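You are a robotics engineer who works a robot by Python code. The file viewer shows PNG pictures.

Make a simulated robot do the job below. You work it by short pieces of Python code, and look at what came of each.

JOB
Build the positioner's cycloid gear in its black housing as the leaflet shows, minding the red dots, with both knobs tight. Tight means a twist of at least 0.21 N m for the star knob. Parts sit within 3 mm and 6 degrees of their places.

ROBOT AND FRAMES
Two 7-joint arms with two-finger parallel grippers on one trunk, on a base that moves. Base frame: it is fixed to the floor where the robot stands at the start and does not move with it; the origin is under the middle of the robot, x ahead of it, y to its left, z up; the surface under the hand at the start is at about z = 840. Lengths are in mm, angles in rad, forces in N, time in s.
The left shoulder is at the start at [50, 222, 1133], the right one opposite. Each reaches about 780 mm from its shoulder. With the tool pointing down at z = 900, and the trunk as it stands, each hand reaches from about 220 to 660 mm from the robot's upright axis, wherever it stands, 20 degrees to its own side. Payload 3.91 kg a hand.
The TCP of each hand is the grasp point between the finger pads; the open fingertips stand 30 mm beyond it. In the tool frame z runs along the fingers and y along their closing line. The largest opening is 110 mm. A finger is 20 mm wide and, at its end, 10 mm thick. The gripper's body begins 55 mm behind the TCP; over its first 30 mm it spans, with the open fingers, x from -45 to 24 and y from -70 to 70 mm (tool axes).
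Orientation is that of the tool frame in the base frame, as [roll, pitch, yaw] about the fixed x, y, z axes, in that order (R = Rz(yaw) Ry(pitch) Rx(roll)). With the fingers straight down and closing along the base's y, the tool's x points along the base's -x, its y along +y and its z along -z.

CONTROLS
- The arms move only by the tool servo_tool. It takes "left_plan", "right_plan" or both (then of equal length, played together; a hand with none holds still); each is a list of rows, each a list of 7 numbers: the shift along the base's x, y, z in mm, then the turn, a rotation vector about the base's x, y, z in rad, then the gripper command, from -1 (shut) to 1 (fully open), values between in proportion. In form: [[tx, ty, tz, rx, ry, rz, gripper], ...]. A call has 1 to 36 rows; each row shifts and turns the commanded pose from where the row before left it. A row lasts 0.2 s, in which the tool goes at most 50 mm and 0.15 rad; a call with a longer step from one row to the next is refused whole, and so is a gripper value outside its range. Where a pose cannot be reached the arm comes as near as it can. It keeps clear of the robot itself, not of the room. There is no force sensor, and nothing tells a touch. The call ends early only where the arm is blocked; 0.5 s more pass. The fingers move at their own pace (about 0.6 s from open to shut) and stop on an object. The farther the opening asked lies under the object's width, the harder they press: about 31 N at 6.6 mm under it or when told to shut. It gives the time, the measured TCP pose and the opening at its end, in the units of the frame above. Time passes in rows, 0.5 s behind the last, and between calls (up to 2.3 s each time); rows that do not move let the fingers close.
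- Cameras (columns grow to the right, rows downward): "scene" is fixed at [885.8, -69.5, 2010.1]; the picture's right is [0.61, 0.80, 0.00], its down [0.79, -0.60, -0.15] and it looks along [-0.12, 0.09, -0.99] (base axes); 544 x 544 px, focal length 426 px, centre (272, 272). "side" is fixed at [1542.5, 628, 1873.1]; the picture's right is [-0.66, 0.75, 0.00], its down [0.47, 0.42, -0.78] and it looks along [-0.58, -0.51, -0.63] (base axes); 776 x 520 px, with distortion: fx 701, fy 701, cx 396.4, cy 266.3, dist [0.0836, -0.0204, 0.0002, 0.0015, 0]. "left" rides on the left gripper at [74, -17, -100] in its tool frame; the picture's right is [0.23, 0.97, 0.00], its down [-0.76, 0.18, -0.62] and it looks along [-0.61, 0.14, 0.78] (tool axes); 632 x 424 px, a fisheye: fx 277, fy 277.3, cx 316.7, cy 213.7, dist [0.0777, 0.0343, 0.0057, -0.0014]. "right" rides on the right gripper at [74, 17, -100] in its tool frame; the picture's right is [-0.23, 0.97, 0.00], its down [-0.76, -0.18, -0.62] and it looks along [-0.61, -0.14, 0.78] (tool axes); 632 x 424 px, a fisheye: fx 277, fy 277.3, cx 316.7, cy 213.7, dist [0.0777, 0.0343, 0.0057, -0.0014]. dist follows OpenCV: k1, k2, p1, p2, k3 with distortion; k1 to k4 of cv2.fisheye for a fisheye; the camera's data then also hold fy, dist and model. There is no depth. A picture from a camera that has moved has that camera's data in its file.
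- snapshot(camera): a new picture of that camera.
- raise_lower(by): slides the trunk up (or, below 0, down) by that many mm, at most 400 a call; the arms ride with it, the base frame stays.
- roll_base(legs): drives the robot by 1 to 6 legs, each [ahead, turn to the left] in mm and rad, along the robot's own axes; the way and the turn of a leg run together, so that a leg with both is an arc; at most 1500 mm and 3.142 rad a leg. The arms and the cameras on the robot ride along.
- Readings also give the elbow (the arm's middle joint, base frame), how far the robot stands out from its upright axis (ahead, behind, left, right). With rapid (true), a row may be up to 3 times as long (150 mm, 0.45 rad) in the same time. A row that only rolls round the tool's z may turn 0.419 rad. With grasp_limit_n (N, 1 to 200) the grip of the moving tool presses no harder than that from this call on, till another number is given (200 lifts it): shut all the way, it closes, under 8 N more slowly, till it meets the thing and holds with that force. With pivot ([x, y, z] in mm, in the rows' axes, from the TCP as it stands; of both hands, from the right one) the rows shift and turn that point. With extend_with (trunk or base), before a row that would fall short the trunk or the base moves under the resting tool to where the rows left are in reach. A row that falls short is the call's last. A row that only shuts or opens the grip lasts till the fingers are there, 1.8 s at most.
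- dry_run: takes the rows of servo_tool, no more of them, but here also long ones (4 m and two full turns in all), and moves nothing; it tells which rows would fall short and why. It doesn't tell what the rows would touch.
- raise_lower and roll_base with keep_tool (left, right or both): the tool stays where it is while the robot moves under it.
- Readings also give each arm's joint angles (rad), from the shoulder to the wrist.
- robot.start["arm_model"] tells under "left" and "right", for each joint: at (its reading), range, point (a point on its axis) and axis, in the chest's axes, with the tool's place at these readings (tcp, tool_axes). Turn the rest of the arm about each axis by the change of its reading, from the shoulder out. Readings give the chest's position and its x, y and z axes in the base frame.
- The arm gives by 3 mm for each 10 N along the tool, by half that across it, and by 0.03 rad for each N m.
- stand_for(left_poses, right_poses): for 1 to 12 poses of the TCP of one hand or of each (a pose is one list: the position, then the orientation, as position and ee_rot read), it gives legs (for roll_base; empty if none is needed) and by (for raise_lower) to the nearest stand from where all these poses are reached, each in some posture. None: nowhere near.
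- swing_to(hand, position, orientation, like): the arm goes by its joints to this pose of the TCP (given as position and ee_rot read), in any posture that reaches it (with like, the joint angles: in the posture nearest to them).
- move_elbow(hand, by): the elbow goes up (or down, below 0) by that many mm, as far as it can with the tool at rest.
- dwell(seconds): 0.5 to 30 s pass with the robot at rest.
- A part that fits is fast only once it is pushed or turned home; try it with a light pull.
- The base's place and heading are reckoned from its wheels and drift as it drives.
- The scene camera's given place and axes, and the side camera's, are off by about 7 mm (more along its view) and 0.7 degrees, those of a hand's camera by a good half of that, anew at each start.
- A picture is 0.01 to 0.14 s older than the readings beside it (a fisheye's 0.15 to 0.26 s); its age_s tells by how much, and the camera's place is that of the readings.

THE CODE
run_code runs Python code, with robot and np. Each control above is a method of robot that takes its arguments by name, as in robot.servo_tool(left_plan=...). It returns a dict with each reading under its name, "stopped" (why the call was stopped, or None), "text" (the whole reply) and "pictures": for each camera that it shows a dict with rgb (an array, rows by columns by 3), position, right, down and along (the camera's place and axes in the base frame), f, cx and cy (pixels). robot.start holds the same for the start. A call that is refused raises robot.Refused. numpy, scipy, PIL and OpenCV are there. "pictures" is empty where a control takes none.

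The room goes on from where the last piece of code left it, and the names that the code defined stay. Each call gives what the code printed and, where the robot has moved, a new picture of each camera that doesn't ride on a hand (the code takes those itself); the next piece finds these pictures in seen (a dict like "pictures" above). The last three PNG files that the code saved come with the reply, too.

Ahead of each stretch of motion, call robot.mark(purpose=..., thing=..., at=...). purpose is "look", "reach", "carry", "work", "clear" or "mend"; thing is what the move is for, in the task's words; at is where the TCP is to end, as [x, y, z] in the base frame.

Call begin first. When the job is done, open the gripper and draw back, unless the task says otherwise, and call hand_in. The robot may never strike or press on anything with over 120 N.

Request:
begin()

```text
The code runs in /workdir/runs/start0.
t: 0.0
left_position: [389.4, 106.0, 1179.8]
left_ee_rot: [-3.14, 0.002, -3.14]
left_grip_width: 110.1
left_joint angles: [2.079, 0.522, -1.433, 1.635, -1.082, 1.909, -1.911]
left_elbow: [284.5, 353.3, 1267.3]
right_position: [463.0, -116.3, 1075.1]
right_ee_rot: [-3.142, 0.002, -3.141]
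right_grip_width: 110.0
right_joint angles: [1.613, 0.475, -1.189, 1.548, -1.541, 1.972, -2.054]
right_elbow: [325.5, -340.4, 1150.7]
trunk travel left (down, up): [-375.0, 107.0]
robot x, y, heading: [-0.5, 1.5, -0.0]
stands out: [509.0, 293.0, 417.0, 413.0]
chest position: [0.3, 0.1, 1133.0]
chest axes: [[1.0, 0.0, 0.0], [0.0, 1.0, 0.0], [0.0, 0.0, 1.0]]
at 0 s; pictures: scene, side
```

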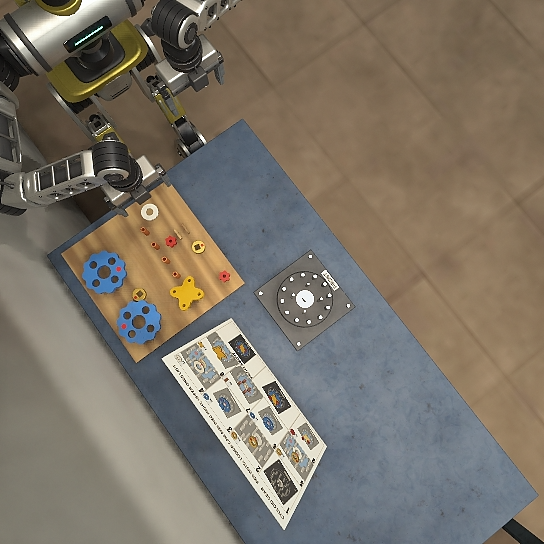

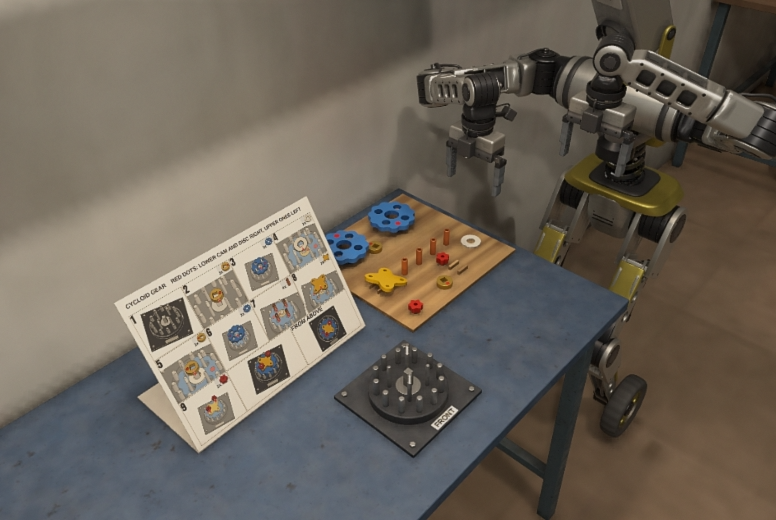

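```python
import cv2, json
from PIL import Image
print(robot.start.keys())
print({k:v for k,v in robot.start.items() if k not in('pictures','text')})
P={}
for c in ['scene','side','left','right']:
    r=robot.snapshot(camera=c)
    p=r['pictures'][c]
    P[c]=p
    print(c,{k:v for k,v in p.items() if k!='rgb'})
def save(im,name,crop=None,s=1):
    if crop is not None:
        x0,y0,x1,y1=crop; im=im[y0:y1,x0:x1]
    im=cv2.resize(im,None,fx=s,fy=s,interpolation=cv2.INTER_CUBIC)
    Image.fromarray(im).save(name)
save(P['side']['rgb'],'a.png',(100,180,380,460),4)
save(P['left']['rgb'],'l.png',None,2)
save(P['right']['rgb'],'r.png',None,2)
```

```text
dict_keys(['stopped', 'text', 't', 'left_position', 'left_ee_rot', 'left_grip_width', 'left_joint angles', 'left_elbow', 'right_position', 'right_ee_rot', 'right_grip_width', 'right_joint angles', 'right_elbow', 'trunk travel left (down, up)', 'robot x, y, heading', 'stands out', 'chest position', 'chest axes', 'pictures', 'arm_model'])
{'stopped': None, 't': 0.0, 'left_position': [389.4, 106.0, 1179.8], 'left_ee_rot': [-3.14, 0.002, -3.14], 'left_grip_width': 110.1, 'left_joint angles': [2.079, 0.522, -1.433, 1.635, -1.082, 1.909, -1.911], 'left_elbow': [284.5, 353.3, 1267.3], 'right_position': [463.0, -116.3, 1075.1], 'right_ee_rot': [-3.142, 0.002, -3.141], 'right_grip_width': 110.0, 'right_joint angles': [1.613, 0.475, -1.189, 1.548, -1.541, 1.972, -2.054], 'right_elbow': [325.5, -340.4, 1150.7], 'trunk travel left (down, up)': [-375.0, 107.0], 'robot x, y, heading': [-0.5, 1.5, -0.0], 'stands out': [509.0, 293.0, 417.0, 413.0], 'chest position': [0.3, 0.1, 1133.0], 'chest axes': [[1.0, 0.0, 0.0], [0.0, 1.0, 0.0], [0.0, 0.0, 1.0]], 'arm_model': {'left': {'at': [2.07834, 0.52185, -1.43292, 1.63572, -1.0828, 1.90852, -1.91148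], 'range': [[-1.15192, 2.96706], [-0.40143, 2.56563], [-2.56563, 2.56563], [0.03491, 2.51327], [-2.86234, 2.86234], [-2.00713, 2.00713], [-3.00197, 3.00197]], 'point': [[50.0, 157.8, 0.0], [50.0, 222.2, 0.0], [117.6, 266.7, 37.6], [282.8, 353.4, 132.6], [327.4, 280.3, 172.1], [389.0, 106.2, 237.1], [389.1, 106.2, 182.1]], 'axis': [[0.0, -1.0, 0.0], [-0.486, 0.0, 0.8739], [-0.7576, -0.4985, -0.4213], [0.5413, -0.1191, -0.8324], [-0.3148, 0.8892, -0.332], [0.9425, 0.3343, 0.0017], [-0.0018, 0.0, 1.0]], 'slides': [False, False, False, False, False, False, False], 'tcp': [389.4, 106.2, 47.1], 'tool_axes': [[-1.0, -0.0002, -0.0018], [-0.0002, 1.0, 0.0], [0.0018, 0.0, -1.0]]}, 'right': {'at': [1.61268, 0.47543, -1.18822, 1.54881, -1.54113, 1.97257, -2.05495], 'range': [[-1.15192, 2.96706], [-0.40143, 2.56563], [-2.56563, 2.56563], [0.03491, 2.51327], [-2.86234, 2.86234], [-2.00713, 2.00713], [-3.00197, 3.00197]], 'point': [[50.0, -157.8, 0.0], [50.0, -222.2, 0.0], [129.3, -263.1, 3.3], [322.5, -342.0, 18.9], [379.6, -276.4, 55.5], [463.4, -116.9, 132.2], [463.5, -116.9, 77.2]], 'axis': [[0.0, -1.0, 0.0], [0.0419, 0.0, -0.9991], [0.8883, -0.4577, 0.0372], [-0.2096, -0.332, 0.9197], [0.428, 0.8146, 0.3915], [-0.885, 0.4656, -0.0013], [0.0014, -0.0001, -1.0]], 'slides': [False, False, False, False, False, False, False], 'tcp': [463.6, -116.9, -57.8], 'tool_axes': [[-1.0, 0.0002, -0.0014], [0.0002, 1.0, -0.0001], [0.0014, -0.0001, -1.0]]}}}
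scene {'position': array([ 885.8,  -69.5, 2010.1]), 'right': array([0.6056, 0.7957, 0.    ]), 'down': array([ 0.7867, -0.5987, -0.1507]), 'along': array([-0.1199,  0.0913, -0.9886]), 'f': 426.5, 'cx': 272.0, 'cy': 272.0, 'age_s': 0.028}
side {'position': array([1542.5,  628. , 1873.1]), 'right': array([-0.663 ,  0.7486,  0.    ]), 'down': array([ 0.4724,  0.4184, -0.7757]), 'along': array([-0.5807, -0.5143, -0.6311]), 'f': 701.0, 'cx': 396.4, 'cy': 266.3, 'fy': 701.0, 'dist': array([ 0.0836, -0.0204,  0.0002,  0.0015,  0.    ]), 'model': 'radial', 'age_s': 0.018}
left {'position': array([ 315.7,   88.5, 1280.1]), 'right': array([-2.278e-01,  9.737e-01,  1.000e-04]), 'down': array([0.7608, 0.178 , 0.6241]), 'along': array([ 0.6077,  0.1422, -0.7814]), 'f': 277.0, 'cx': 316.7, 'cy': 213.7, 'fy': 277.3, 'dist': array([ 0.0777,  0.0343,  0.0057, -0.0014]), 'model': 'fisheye', 'age_s': 0.217}
right {'position': array([ 389.9,  -99. , 1176. ]), 'right': array([ 2.259e-01,  9.742e-01, -6.000e-04]), 'down': array([ 0.7606, -0.1759,  0.6249]), 'along': array([ 0.6086, -0.1416, -0.7807]), 'f': 277.0, 'cx': 316.7, 'cy': 213.7, 'fy': 277.3, 'dist': array([ 0.0777,  0.0343,  0.0057, -0.0014]), 'model': 'fisheye', 'age_s': 0.211}
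at 0 s; pictures: a.png, l.png, r.png
```

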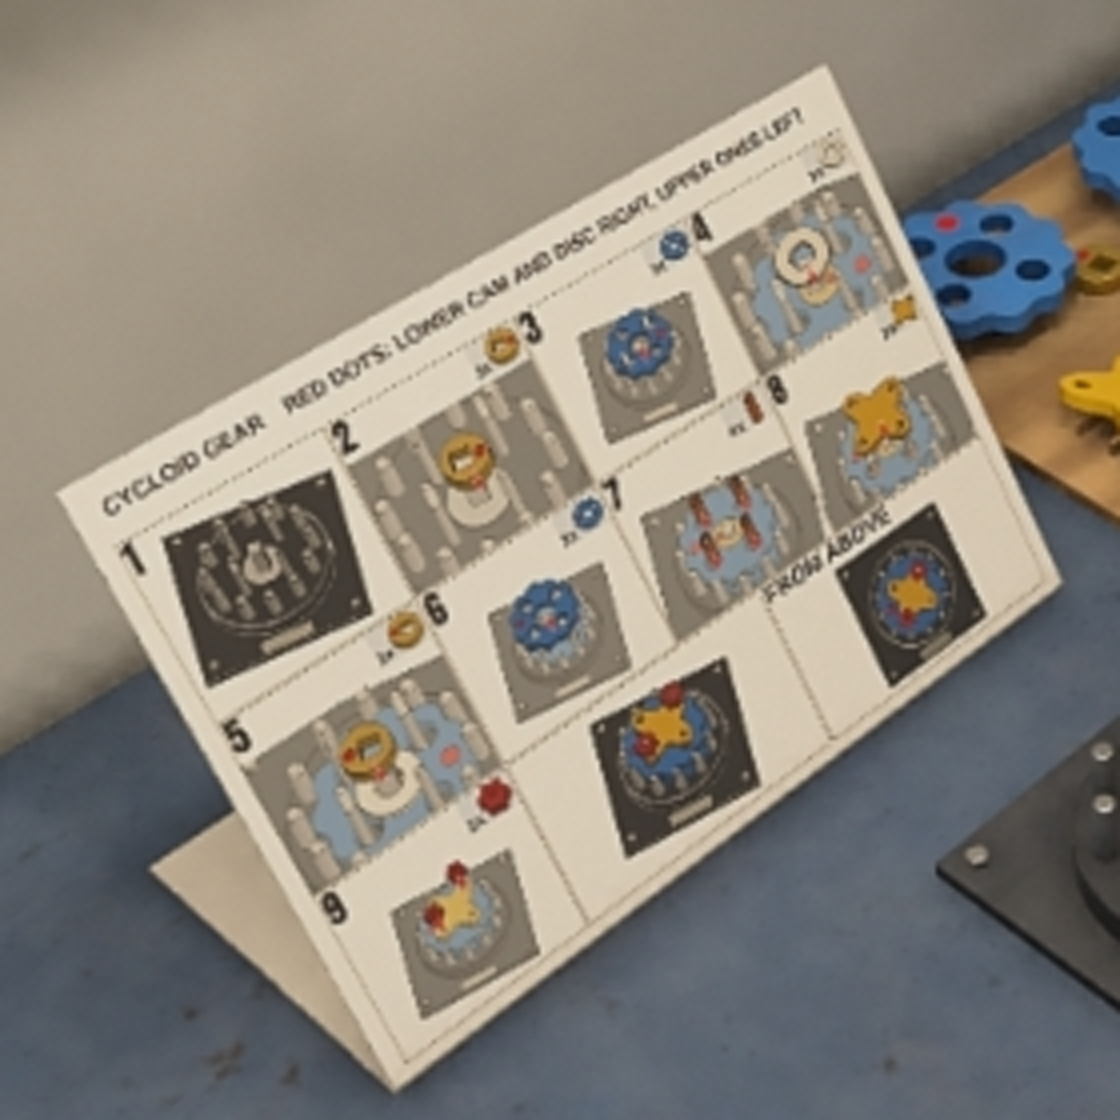

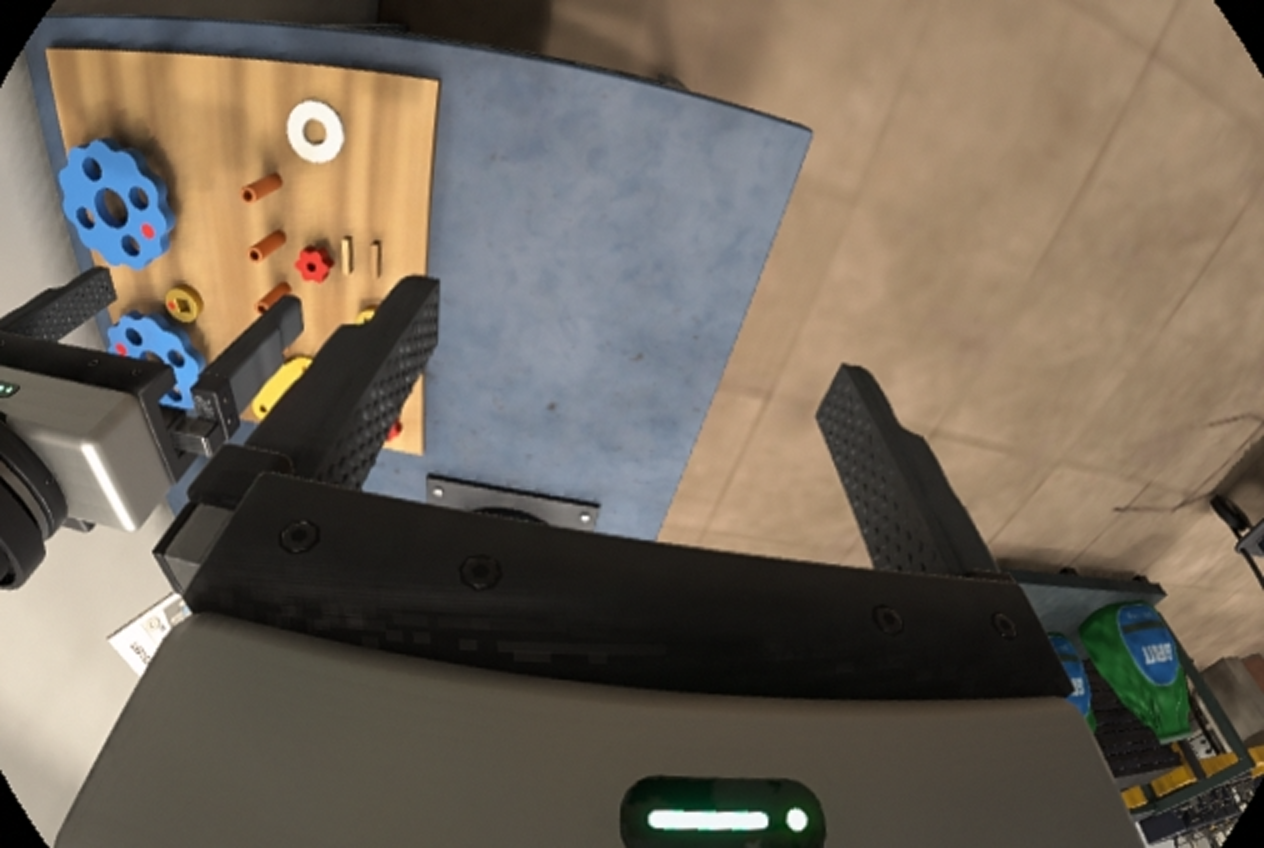

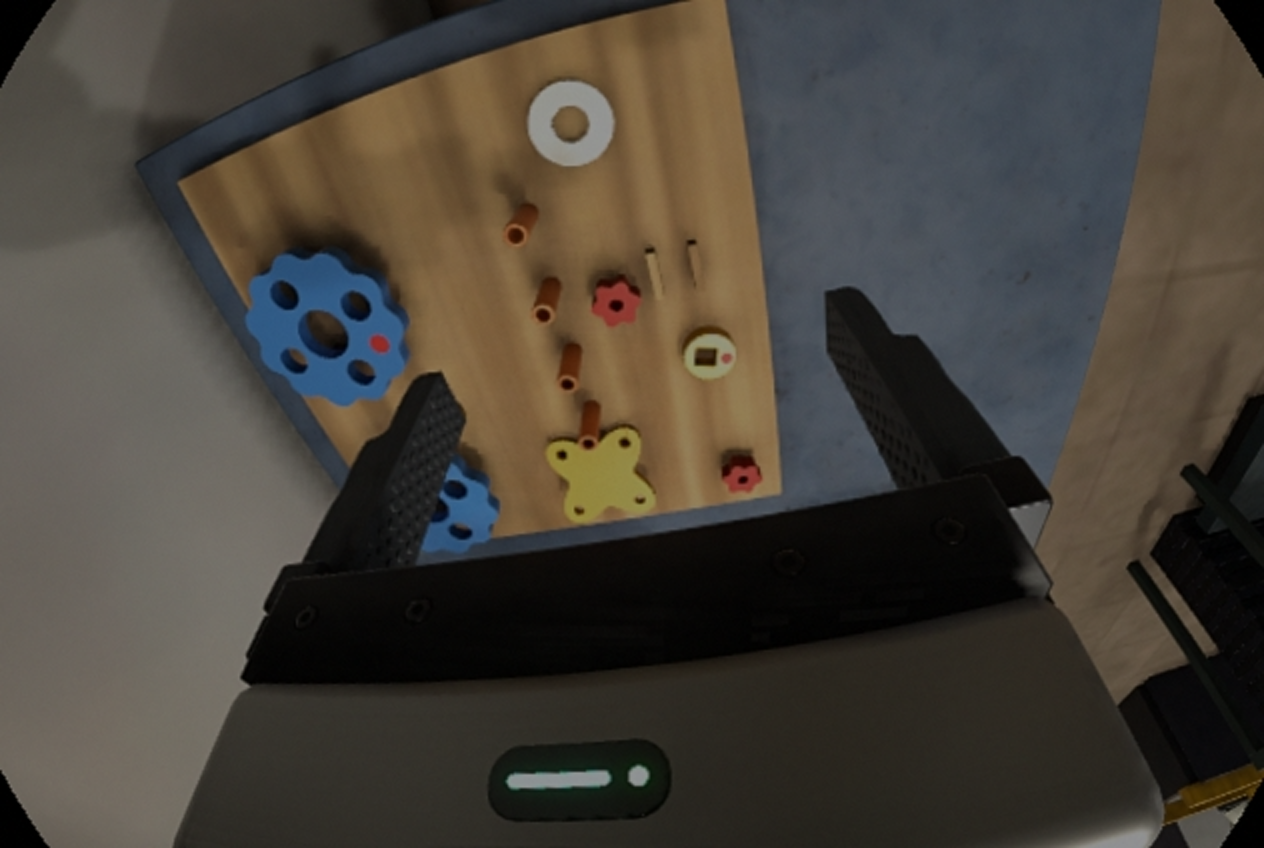

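```python
save(P['scene']['rgb'],'a.png',(50,170,270,380),5)
save(P['scene']['rgb'],'b.png',(150,230,370,540),4)
save(P['side']['rgb'],'c.png',(310,180,530,470),4)
```

```text
at 0 s; pictures: a.png, b.png, c.png
```

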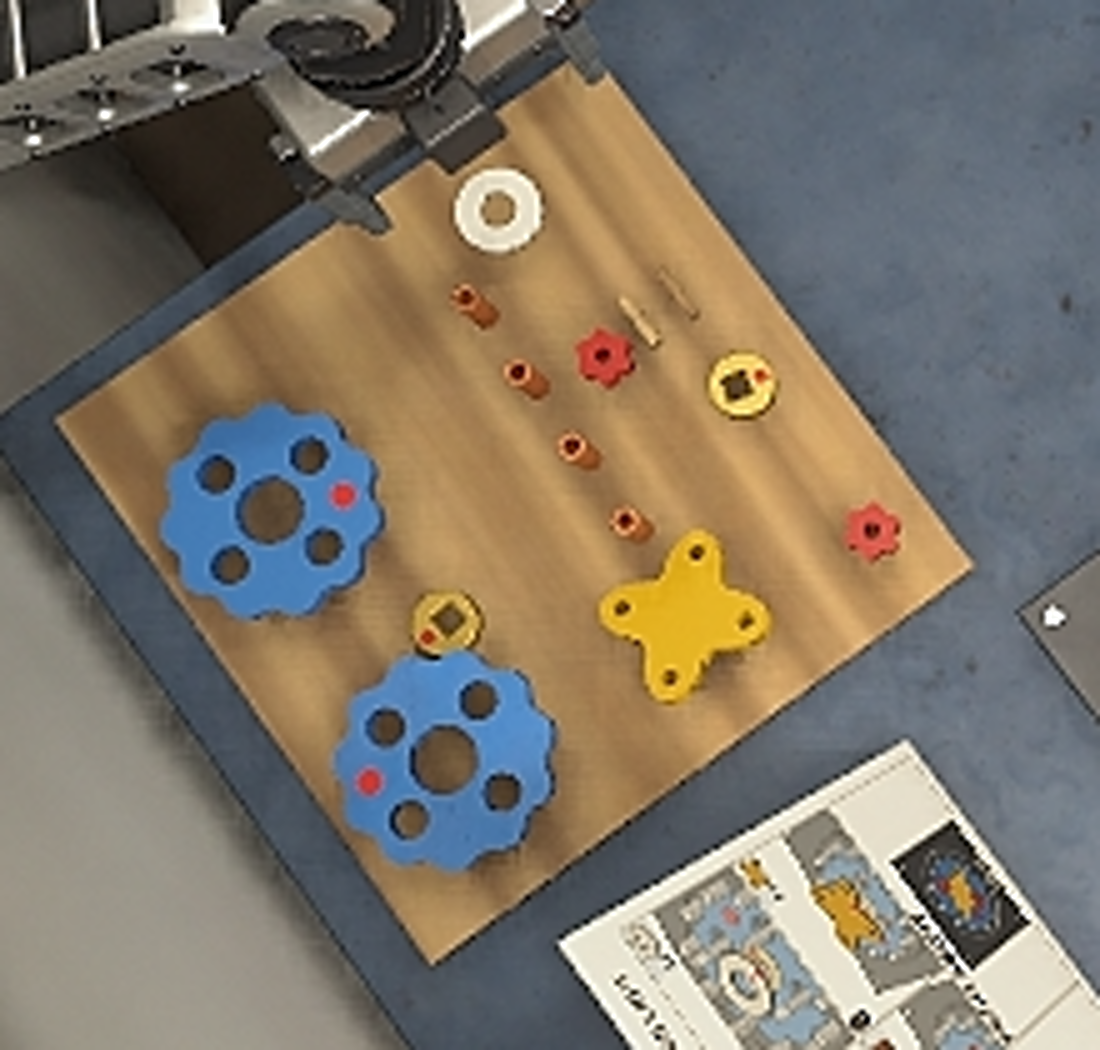

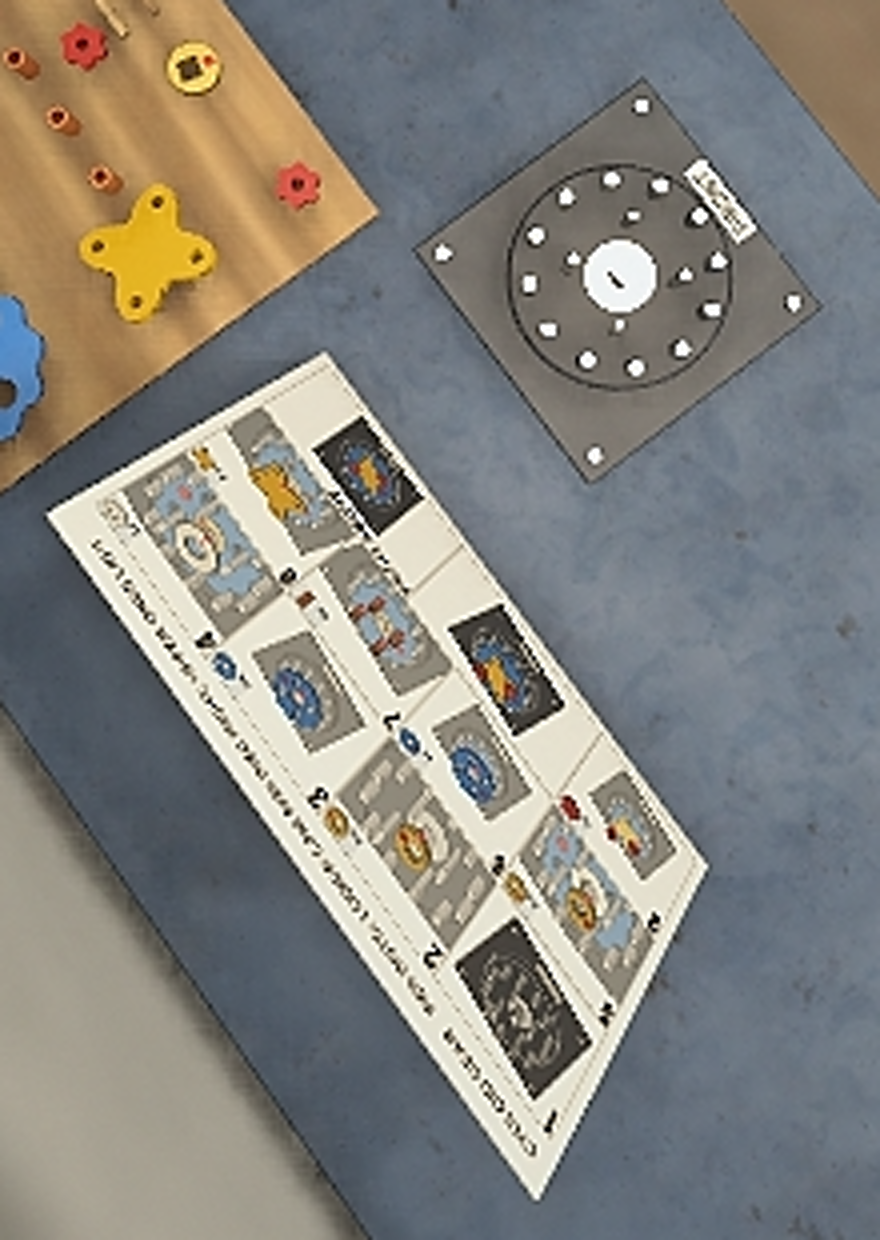

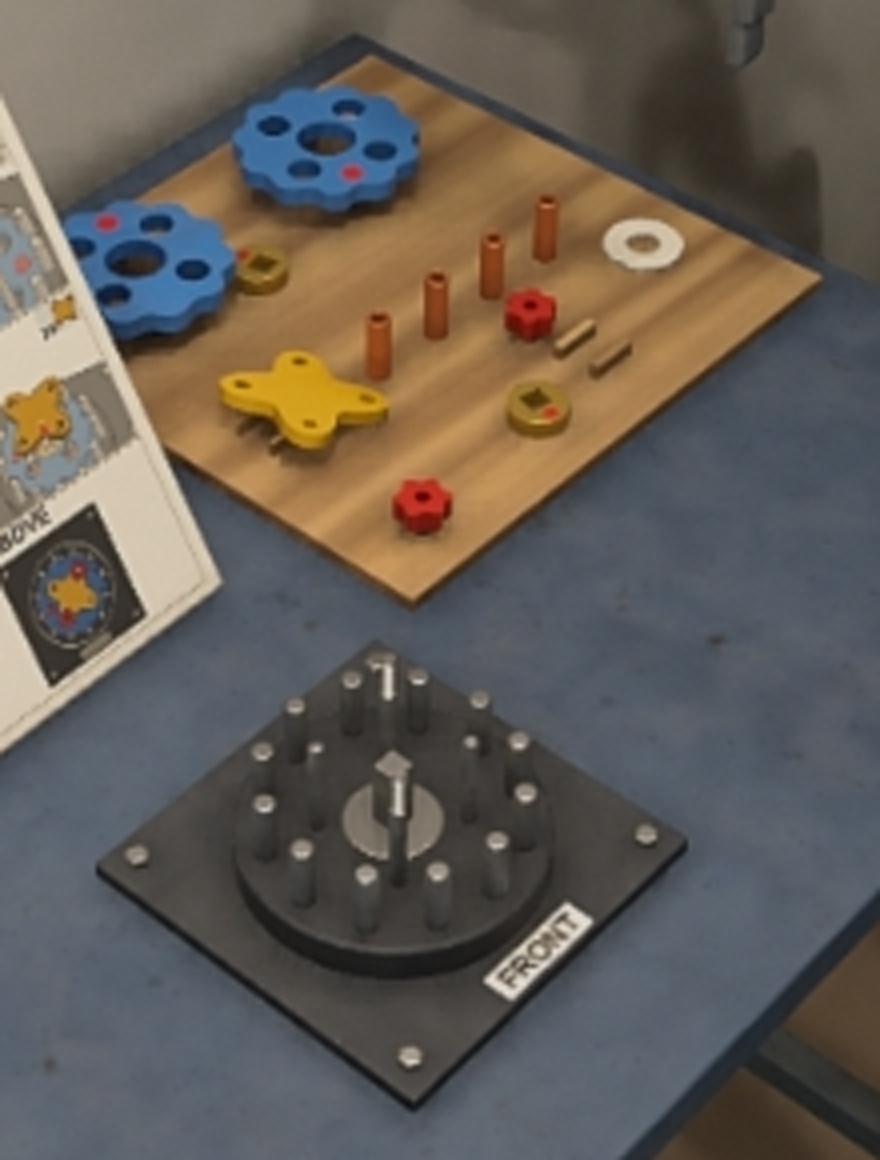

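```python
from scipy.spatial.transform import Rotation as Rot
from scipy.optimize import least_squares
np.set_printoptions(precision=2,suppress=True,linewidth=160)
def camR(p):
    M=np.array([p['right'],p['down'],p['along']],float)
    u,s,vt=np.linalg.svd(M); return u@vt
def proj(p,X):
    X=np.atleast_2d(np.array(X,float)); c=(X-p['position'])@camR(p).T
    fx=p['f'];fy=p.get('fy',fx);m=p.get('model')
    if m=='fisheye':
        r=np.hypot(c[:,0],c[:,1]);th=np.arctan2(r,c[:,2]);k=p['dist']
        td=th*(1+k[0]*th**2+k[1]*th**4+k[2]*th**6+k[3]*th**8)
        s=td/np.maximum(r,1e-9);x=c[:,0]*s;y=c[:,1]*s
    else:
        x=c[:,0]/c[:,2];y=c[:,1]/c[:,2]
        if m=='radial':
            k1,k2,p1,p2,k3=p['dist'];r2=x*x+y*y;d=1+k1*r2+k2*r2**2+k3*r2**3
            x,y=x*d+2*p1*x*y+p2*(r2+2*x*x),y*d+p1*(r2+2*y*y)+2*p2*x*y
    return np.stack([fx*x+p['cx'],fy*y+p['cy']],1)
def ray(p,uv):
    uv=np.atleast_2d(np.array(uv,float));fx=p['f'];fy=p.get('fy',fx);m=p.get('model')
    x=(uv[:,0]-p['cx'])/fx;y=(uv[:,1]-p['cy'])/fy
    if m=='fisheye':
        td=np.hypot(x,y);k=p['dist'];th=td.copy()
        for i in range(30):
            f=th*(1+k[0]*th**2+k[1]*th**4+k[2]*th**6+k[3]*th**8)-td
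            th-=f/(1+3*k[0]*th**2+5*k[1]*th**4+7*k[2]*th**6+9*k[3]*th**8)
        s=np.sin(th)/np.maximum(td,1e-9);d=np.stack([x*s,y*s,np.cos(th)],1)
    else:
        if m=='radial':
            k1,k2,p1,p2,k3=p['dist'];x0,y0=x.copy(),y.copy()
            for i in range(20):
                r2=x*x+y*y;dd=1+k1*r2+k2*r2**2+k3*r2**3
                x,y=(x0-2*p1*x*y-p2*(r2+2*x*x))/dd,(y0-p1*(r2+2*y*y)-2*p2*x*y)/dd
        d=np.stack([x,y,np.ones_like(x)],1)
    d=d@camR(p);return d/np.linalg.norm(d,axis=1,keepdims=True)
def onz(p,uv,z):
    d=ray(p,uv);t=(z-p['position'][2])/d[:,2];return (p['position']+d*t[:,None]).squeeze()
def tri(obs):
    A=np.zeros((3,3));b=np.zeros(3)
    for p,uv in obs:
        d=ray(p,uv)[0];M=np.eye(3)-np.outer(d,d);A+=M;b+=M@p['position']
    X=np.linalg.solve(A,b)
    return X,[float(np.linalg.norm(proj(p,X)[0]-uv)) for p,uv in obs]
def cr(x0,y0,s): return lambda u,v:np.array([x0+(u+.5)/s-.5,y0+(v+.5)/s-.5])
A=cr(50,170,5);B=cr(150,230,4);C=cr(310,180,4);H=cr(0,0,2)
S,D,L,R=P['scene'],P['side'],P['left'],P['right']
pts={'washer':[(S,A(498,209)),(D,C(643,243)),(L,H(315,131)),(R,H(570,123))],
'discA dot':[(S,A(343,495)),(D,C(352,173)),(L,H(148,231)),(R,H(379,344))],
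'discB dot':[(S,A(369,782)),(D,C(107,222)),(L,H(121,350))],
'cam1dot':[(S,A(760,375)),(D,C(550,412)),(R,H(727,358))],
'cam2dot':[(S,A(428,637)),(D,C(242,256)),(L,H(172,306))],
'knob1':[(S,A(602,355)),(D,C(531,305)),(L,H(311,267)),(R,H(616,305))],
'knob2':[(S,A(871,530)),(D,C(423,496)),(R,H(742,480))],
'sl1':[(S,A(465,297)),(D,C(547,200)),(L,H(248,195)),(R,H(516,235))],
'sl2':[(S,A(518,372)),(D,C(493,239)),(L,H(255,254)),(R,H(543,313))],
'sl3':[(S,A(572,446)),(D,C(436,277)),(R,H(568,382))],
'sl4':[(S,A(625,520)),(D,C(378,317)),(R,H(589,443))],
'tray c1':[(S,A(972,567)),(D,C(414,598)),(L,H(423,454)),(R,H(781,493))],
'tray c2':[(S,A(56,418)),(D,C(372,55)),(L,H(47,48)),(R,H(179,182))],
'bolt1':[(S,B(642,105)),(D,C(646,833)),(L,H(585,518))],
'bolt2':[(S,B(794,302)),(D,C(410,1055))],
'bolt3':[(S,B(595,455)),(D,C(136,855))],
'shaft':[(S,B(622,275)),(D,C(393,765))],
'leafTR':[(S,B(48,515)),(D,cr(100,180,4)(826,66))],
'leafTL':[(S,B(538,1199)),(D,cr(100,180,4)(56,492))],
'leafBR':[(S,B(327,352)),(D,cr(100,180,4)(1062,580))],
'leafBL':[(S,B(709,866)),(D,cr(100,180,4)(397,1092))],
'tabc':[(S,(243,119)),(D,(628,299)),(L,H(811,130))],
'tabc2':[(S,(47,256)),(D,C(355,35)),(R,H(136,163))],
}
for k,o in pts.items():
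    X,e=tri(o);print(k,X,np.array(e))
print(onz(S,(538,494),840))
```

```text
washer [ 416.28 -134.44  864.83] [ 3.99  2.9   0.51 10.16]
discA dot [ 505.24 -284.65  892.58] [3.45 2.82 0.72 4.65]
discB dot [ 635.84 -360.18  888.38] [2.84 2.26 1.76]
cam1dot [579.28 -75.41 869.02] [3.42 3.02 7.17]
cam2dot [ 587.22 -297.04  868.27] [3.01 2.54 1.97]
knob1 [ 522.13 -135.21  880.28] [3.41 3.18 0.61 7.26]
knob2 [684.68 -77.94 875.75] [3.04 2.98 5.78]
sl1 [ 460.1  -172.95  902.35] [3.68 3.   0.8  8.09]
sl2 [ 508.53 -174.14  899.98] [3.19 2.93 0.61 6.43]
sl3 [ 557.18 -175.19  899.09] [2.85 2.8  4.94]
sl4 [ 606.2  -175.98  898.76] [2.82 2.89 4.54]
tray c1 [730.68 -45.32 854.4 ] [2.87 2.82 0.86 5.27]
tray c2 [ 367.62 -389.52  862.29] [4.69 1.97 1.3  7.34]
bolt1 [780.02 144.46 857.11] [2.51 2.71 2.04]
bolt2 [946.74 143.99 847.81] [1.88 2.9 ]
bolt3 [946.06 -26.79 847.16] [1.96 2.76]
shaft [861.21  57.26 900.81] [1.24 1.74]
leafTR [ 782.67 -281.86 1099.58] [1.13 1.17]
leafTL [1203.25 -281.05 1099.09] [2.44 2.77]
leafBR [ 780.55 -129.05  842.35] [1.69 2.16]
leafBL [1201.88 -129.46  836.11] [2.04 2.95]
tabc [340.03 239.4  843.06] [3.1  1.44 4.95]
tabc2 [ 344.68 -426.66  851.27] [4.25 2.04 6.  ]
[1617.55  233.11  840.  ]
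at 0 s; pictures: none, as the robot has not moved
```

```python
save(P['scene']['rgb'],'a.png',(0,0,280,240),4)
save(P['side']['rgb'],'b.png',(460,100,776,520),3)
down=[np.pi,0,np.pi]
for hand in ['left','right']:
    poses=[[862,58,900]+down,[862,58,1000]+down,[640,-330,880]+down,[500,-320,880]+down,[416,-134,880]+down]
    try:
        r=robot.stand_for(**{hand+'_poses':poses});print(hand,r['text'])
    except Exception as e: print(e)
```

```text
left legs: None
by: None
right legs: [[0.0, 0.508], [772.2, 0.0], [0.0, -0.77]]
by: -200.0
at 0 s; pictures: scene, side, a.png, b.png
```

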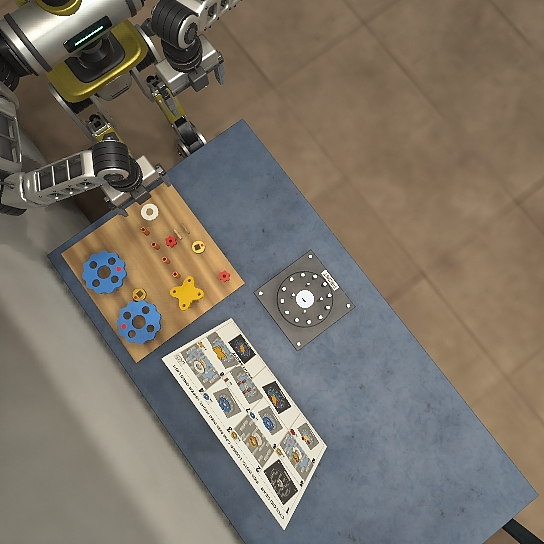

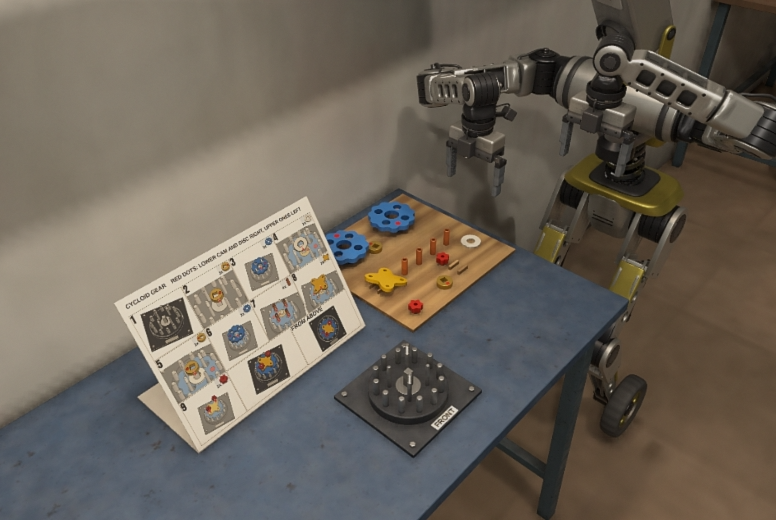

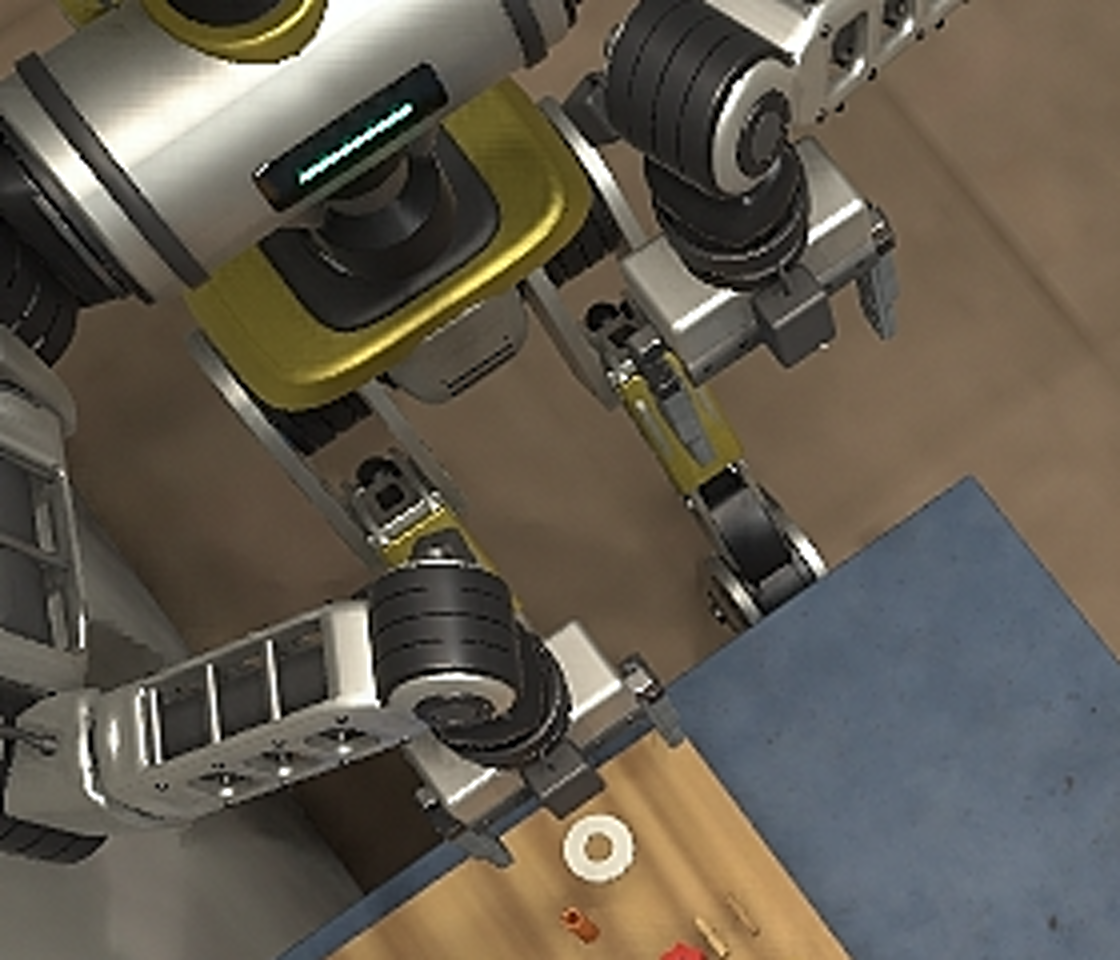

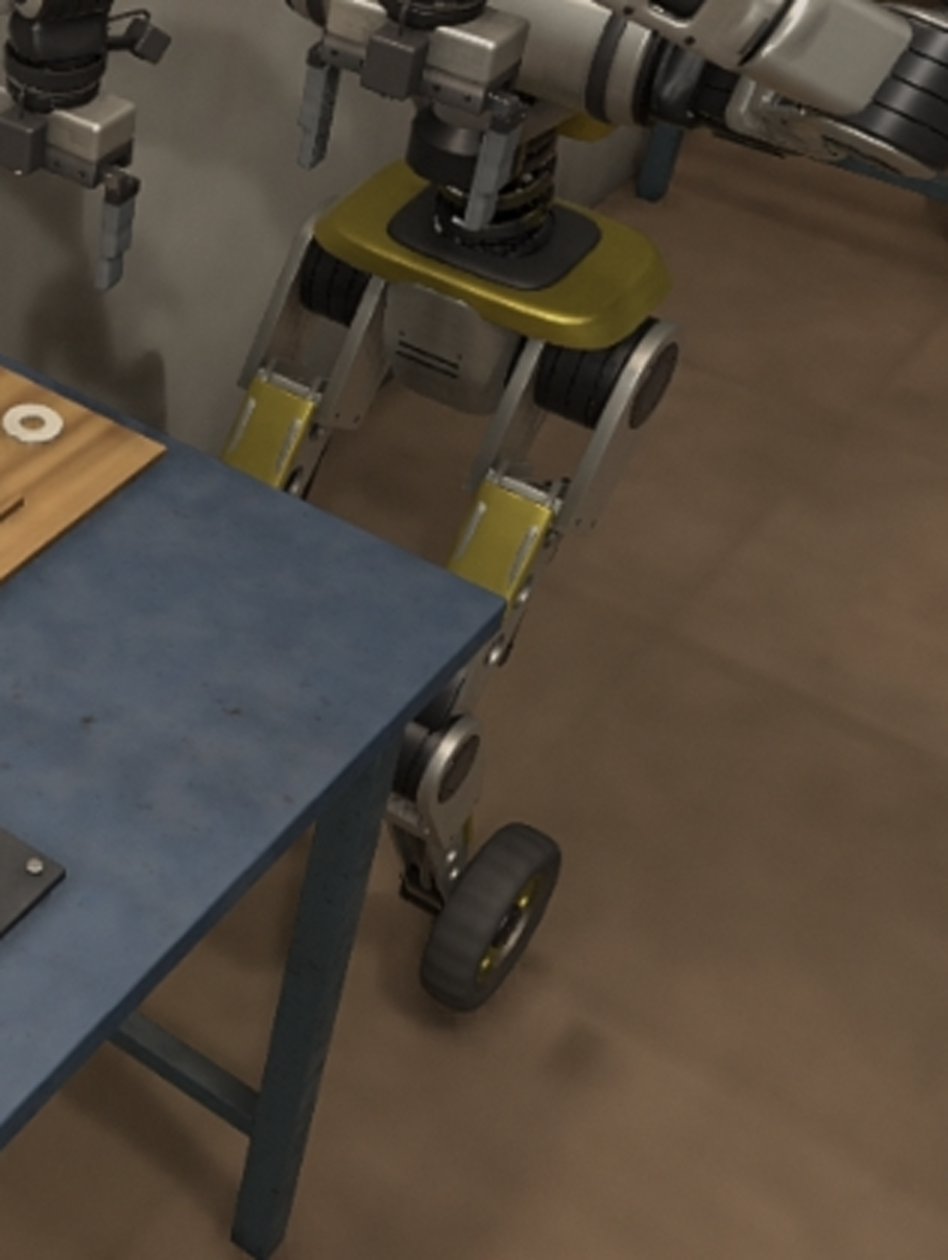

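```python
def gam(im,g=0.7): return (255*(im/255.)**g).astype(np.uint8)
def ortho(p,O,U,V,w,h,res):
    uu,vv=np.meshgrid(np.arange(int(w/res))*res,np.arange(int(h/res))*res)
    X=np.array(O,float)+uu.reshape(-1,1)*np.array(U,float)+vv.reshape(-1,1)*np.array(V,float)
    q=proj(p,X).astype(np.float32).reshape(uu.shape+(2,))
    return cv2.remap(p['rgb'],q[...,0],q[...,1],cv2.INTER_CUBIC)
save(gam(R['rgb']),'a.png',(110,20,410,290),4)
src=np.float32([cr(100,180,4)(56,492),cr(100,180,4)(826,66),cr(100,180,4)(1062,580),cr(100,180,4)(397,1092)])
M=cv2.getPerspectiveTransform(src,np.float32([[0,0],[1680,0],[1680,1188],[0,1188]]))
Image.fromarray(cv2.warpPerspective(D['rgb'],M,(1680,1188),flags=cv2.INTER_LANCZOS4)).save('b.png')
save(L['rgb'],'c.png',(10,30,230,230),5)
```

```text
at 0 s; pictures: a.png, b.png, c.png
```

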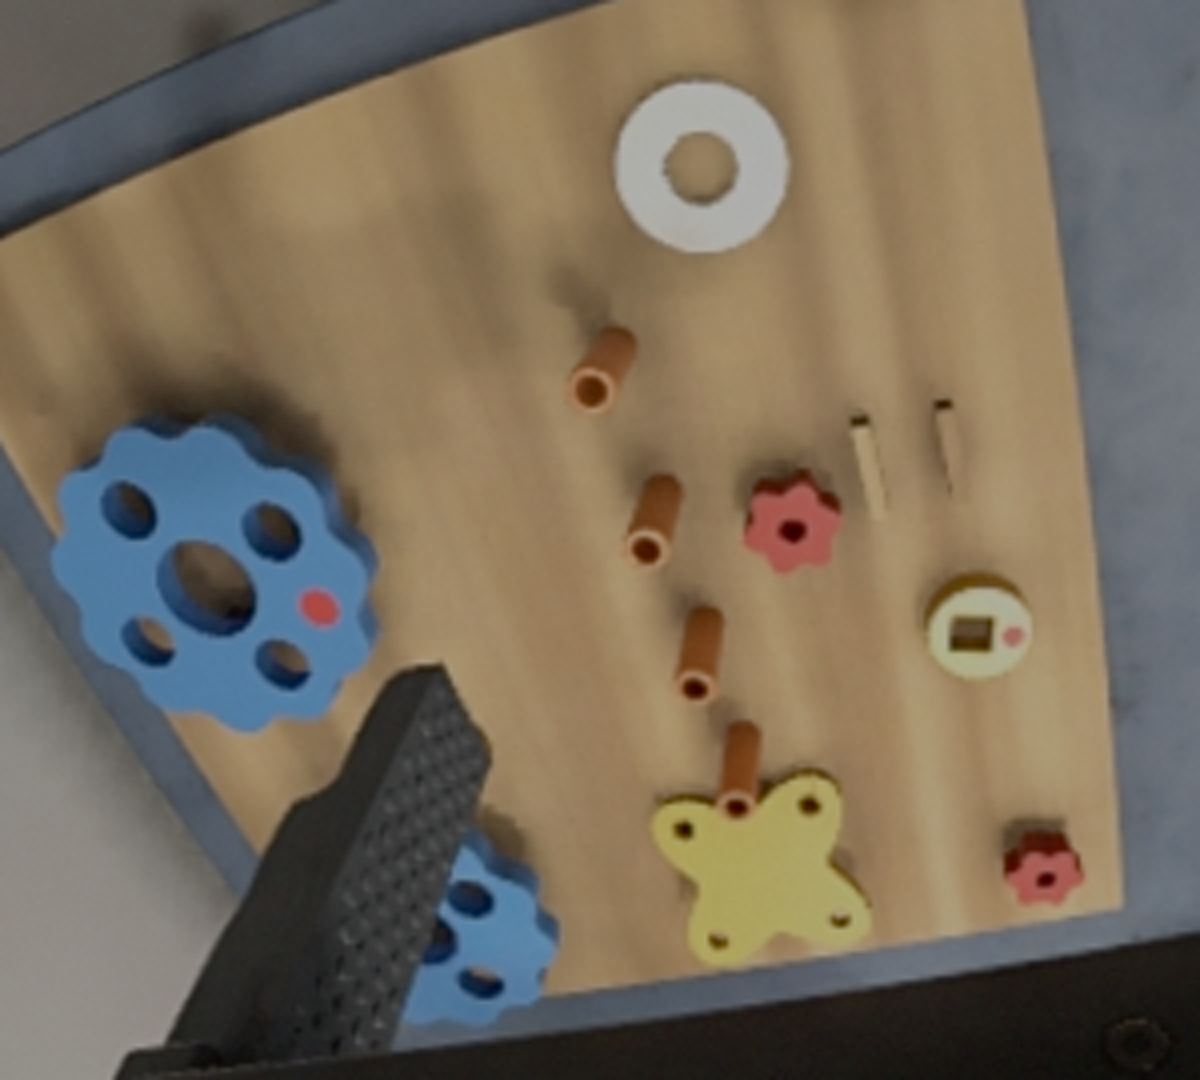

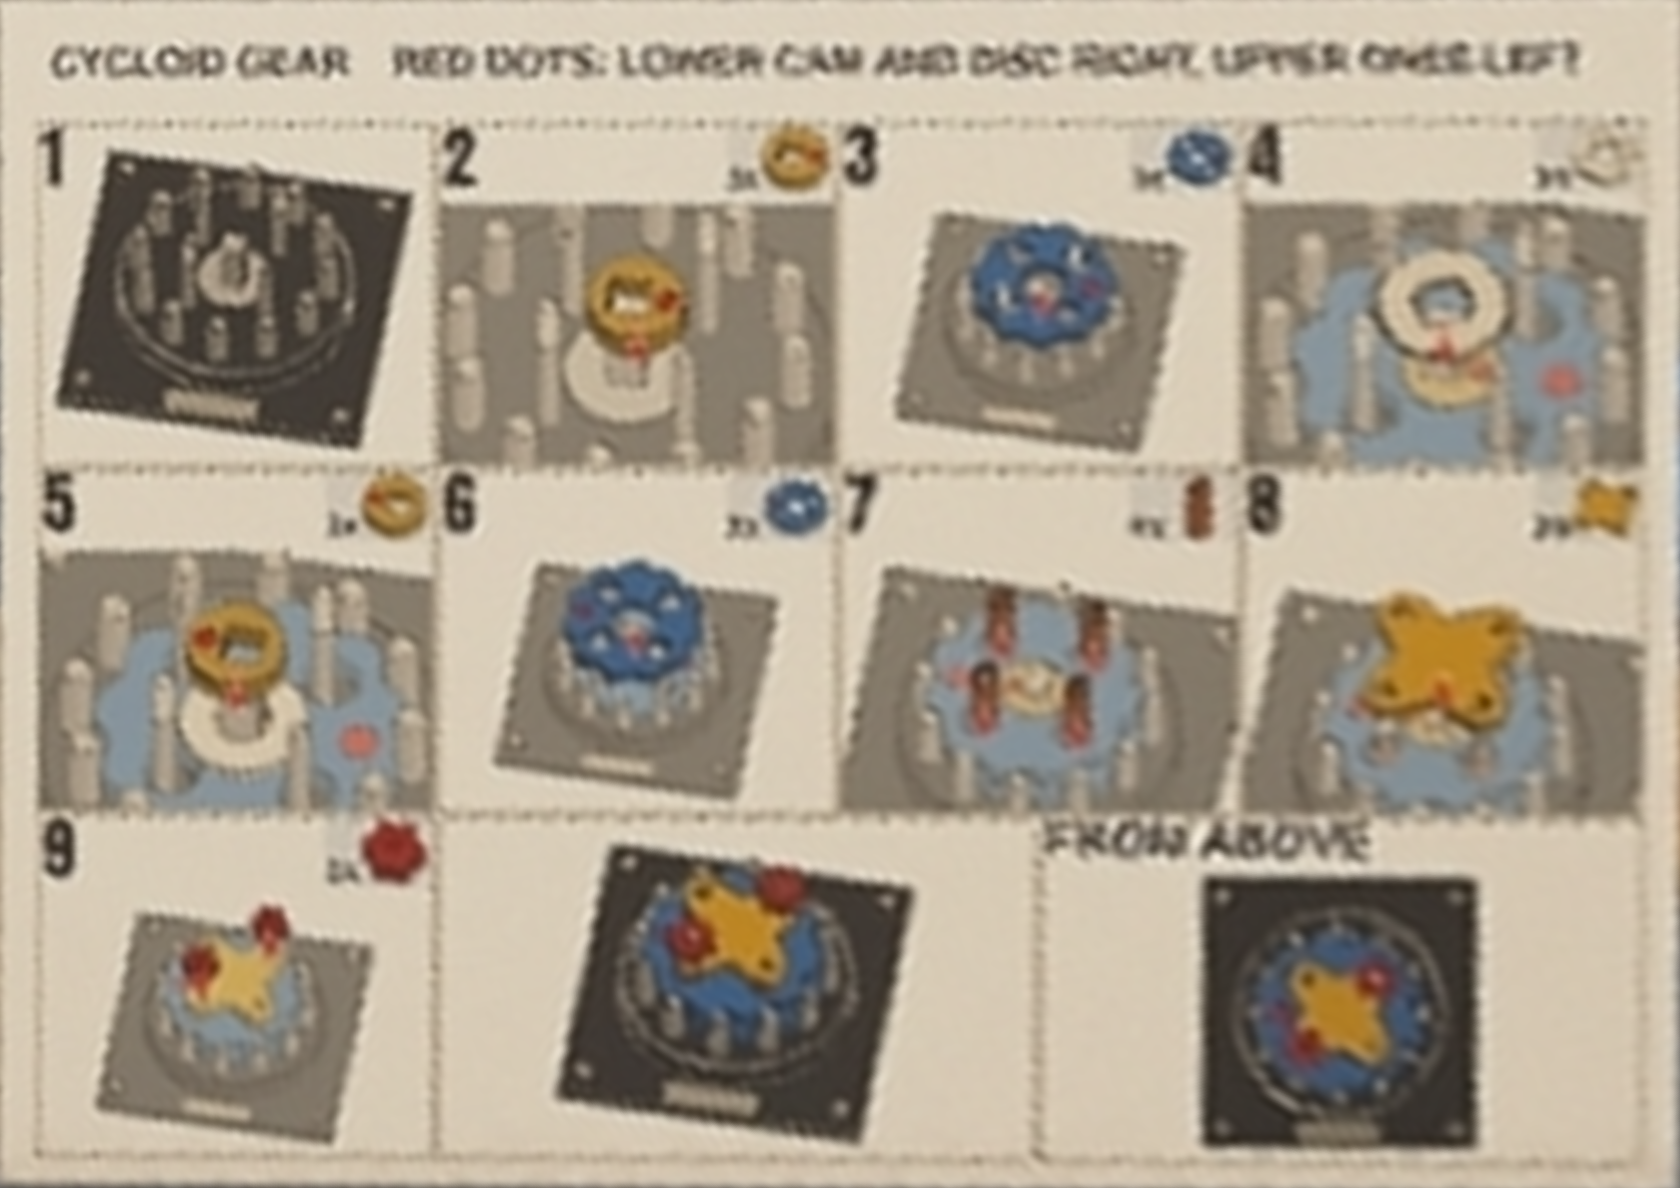

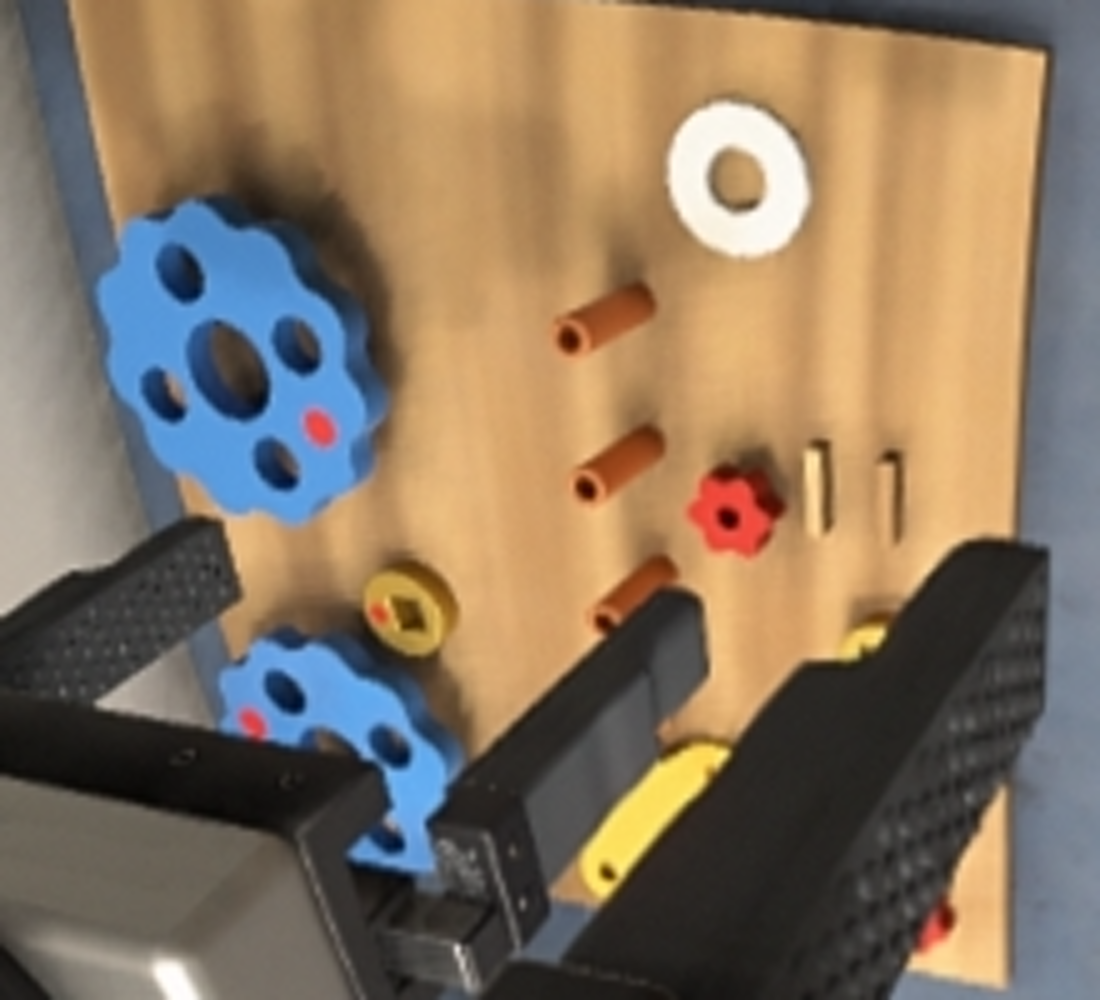

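```python
def pert(p,x):
    q=dict(p);Rm=Rot.from_rotvec(x[3:]).as_matrix();M=camR(p)@Rm.T
    q['position']=p['position']+x[:3];q['right'],q['down'],q['along']=M;return q
cams=[S,D,L,R];ci={id(c):i for i,c in enumerate(cams)}
names=list(pts);X0=np.array([tri(pts[k])[0] for k in names])
sig=np.array([[4,4,6,.007,.007,.007]]*2+[[2.3,2.3,3,.004,.004,.004]]*2)
def res(v):
    cx=v[:24].reshape(4,6);X=v[24:].reshape(-1,3);cs=[pert(c,x) for c,x in zip(cams,cx)]
    r=[(cx/sig).ravel()]
    for k,x in zip(names,X):
        for p,uv in pts[k]: r.append((proj(cs[ci[id(p)]],x)[0]-uv)/0.4)
    return np.concatenate(r)
sol=least_squares(res,np.r_[np.zeros(24),X0.ravel()],loss='soft_l1',x_scale='jac')
cx=sol.x[:24].reshape(4,6);print(cx[:,:3],np.degrees(cx[:,3:]))
for k,x in zip(names,sol.x[24:].reshape(-1,3)):print(k,x)
print(np.abs(res(sol.x)[24:]).max()*.4,np.std(res(sol.x)[24:])*.4)
S2,D2,L2,R2=[pert(c,x) for c,x in zip(cams,cx)]
def top(p,c,z,half,res=0.25,grid=10,g=1):
    # picture: right=+y, down=+x
    im=ortho(p,[c[0]-half,c[1]-half,z],[0,1,0],[1,0,0],2*half,2*half,res)
    im=gam(im,g).copy()
    if grid:
        for a in np.arange(np.ceil((c[0]-half)/grid)*grid,c[0]+half,grid):
            v=int(round((a-c[0]+half)/res));cv2.line(im,(0,v),(8,v),(0,255,0),1);cv2.putText(im,str(int(a)),(10,v+4),0,0.35,(0,255,0),1)
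        for a in np.arange(np.ceil((c[1]-half)/grid)*grid,c[1]+half,grid):
            v=int(round((a-c[1]+half)/res));cv2.line(im,(v,0),(v,8),(0,255,0),1);cv2.putText(im,str(int(a)),(v-12,20),0,0.35,(0,255,0),1)
    return im
zz=sol.x[24:].reshape(-1,3)[1,2]
Image.fromarray(np.hstack([top(S2,(490,-315),zz,80),top(R2,(490,-315),zz,80,g=.7)])).save('a.png')
Image.fromarray(top(S2,(862,58),zz+12,110,.2)).save('b.png')
save(gam(D['rgb'],.6),'c.png',(355,330,460,435),10)
```

```text
[[ 1.69 -0.59 -0.77]
 [ 0.51  0.33 -0.2 ]
 [ 1.62 -1.43 -1.94]
 [-4.1   1.58  2.39]] [[-0.31 -0.8   0.23]
 [-0.13 -0.21  0.26]
 [-0.01 -0.09 -0.09]
 [ 0.15  0.17 -0.  ]]
washer [ 420.67 -141.4   851.75]
discA dot [ 511.79 -295.34  880.19]
discB dot [ 646.15 -369.64  881.28]
cam1dot [587.85 -79.55 860.22]
cam2dot [ 597.31 -306.31  860.39]
knob1 [ 529.27 -141.51  869.14]
knob2 [694.89 -81.72 869.01]
sl1 [ 465.71 -180.86  889.65]
sl2 [ 515.34 -181.58  888.28]
sl3 [ 565.32 -181.62  888.17]
sl4 [ 615.53 -181.98  889.45]
tray c1 [740.29 -48.82 847.48]
tray c2 [ 370.16 -403.73  847.22]
bolt1 [790.71 139.84 852.46]
bolt2 [960.46 139.18 852.6 ]
bolt3 [960.37 -30.79 852.34]
shaft [874.56  53.1  904.74]
leafTR [ 795.88 -284.77 1102.31]
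leafTL [1214.99 -282.59 1104.37]
leafBR [ 796.05 -133.07  846.97]
leafBL [1215.26 -131.77  843.45]
tabc [347.31 233.18 835.95]
tabc2 [ 345.2  -441.81  835.02]
1.1772429042610213 0.20585875530687564
at 0 s; pictures: a.png, b.png, c.png
```

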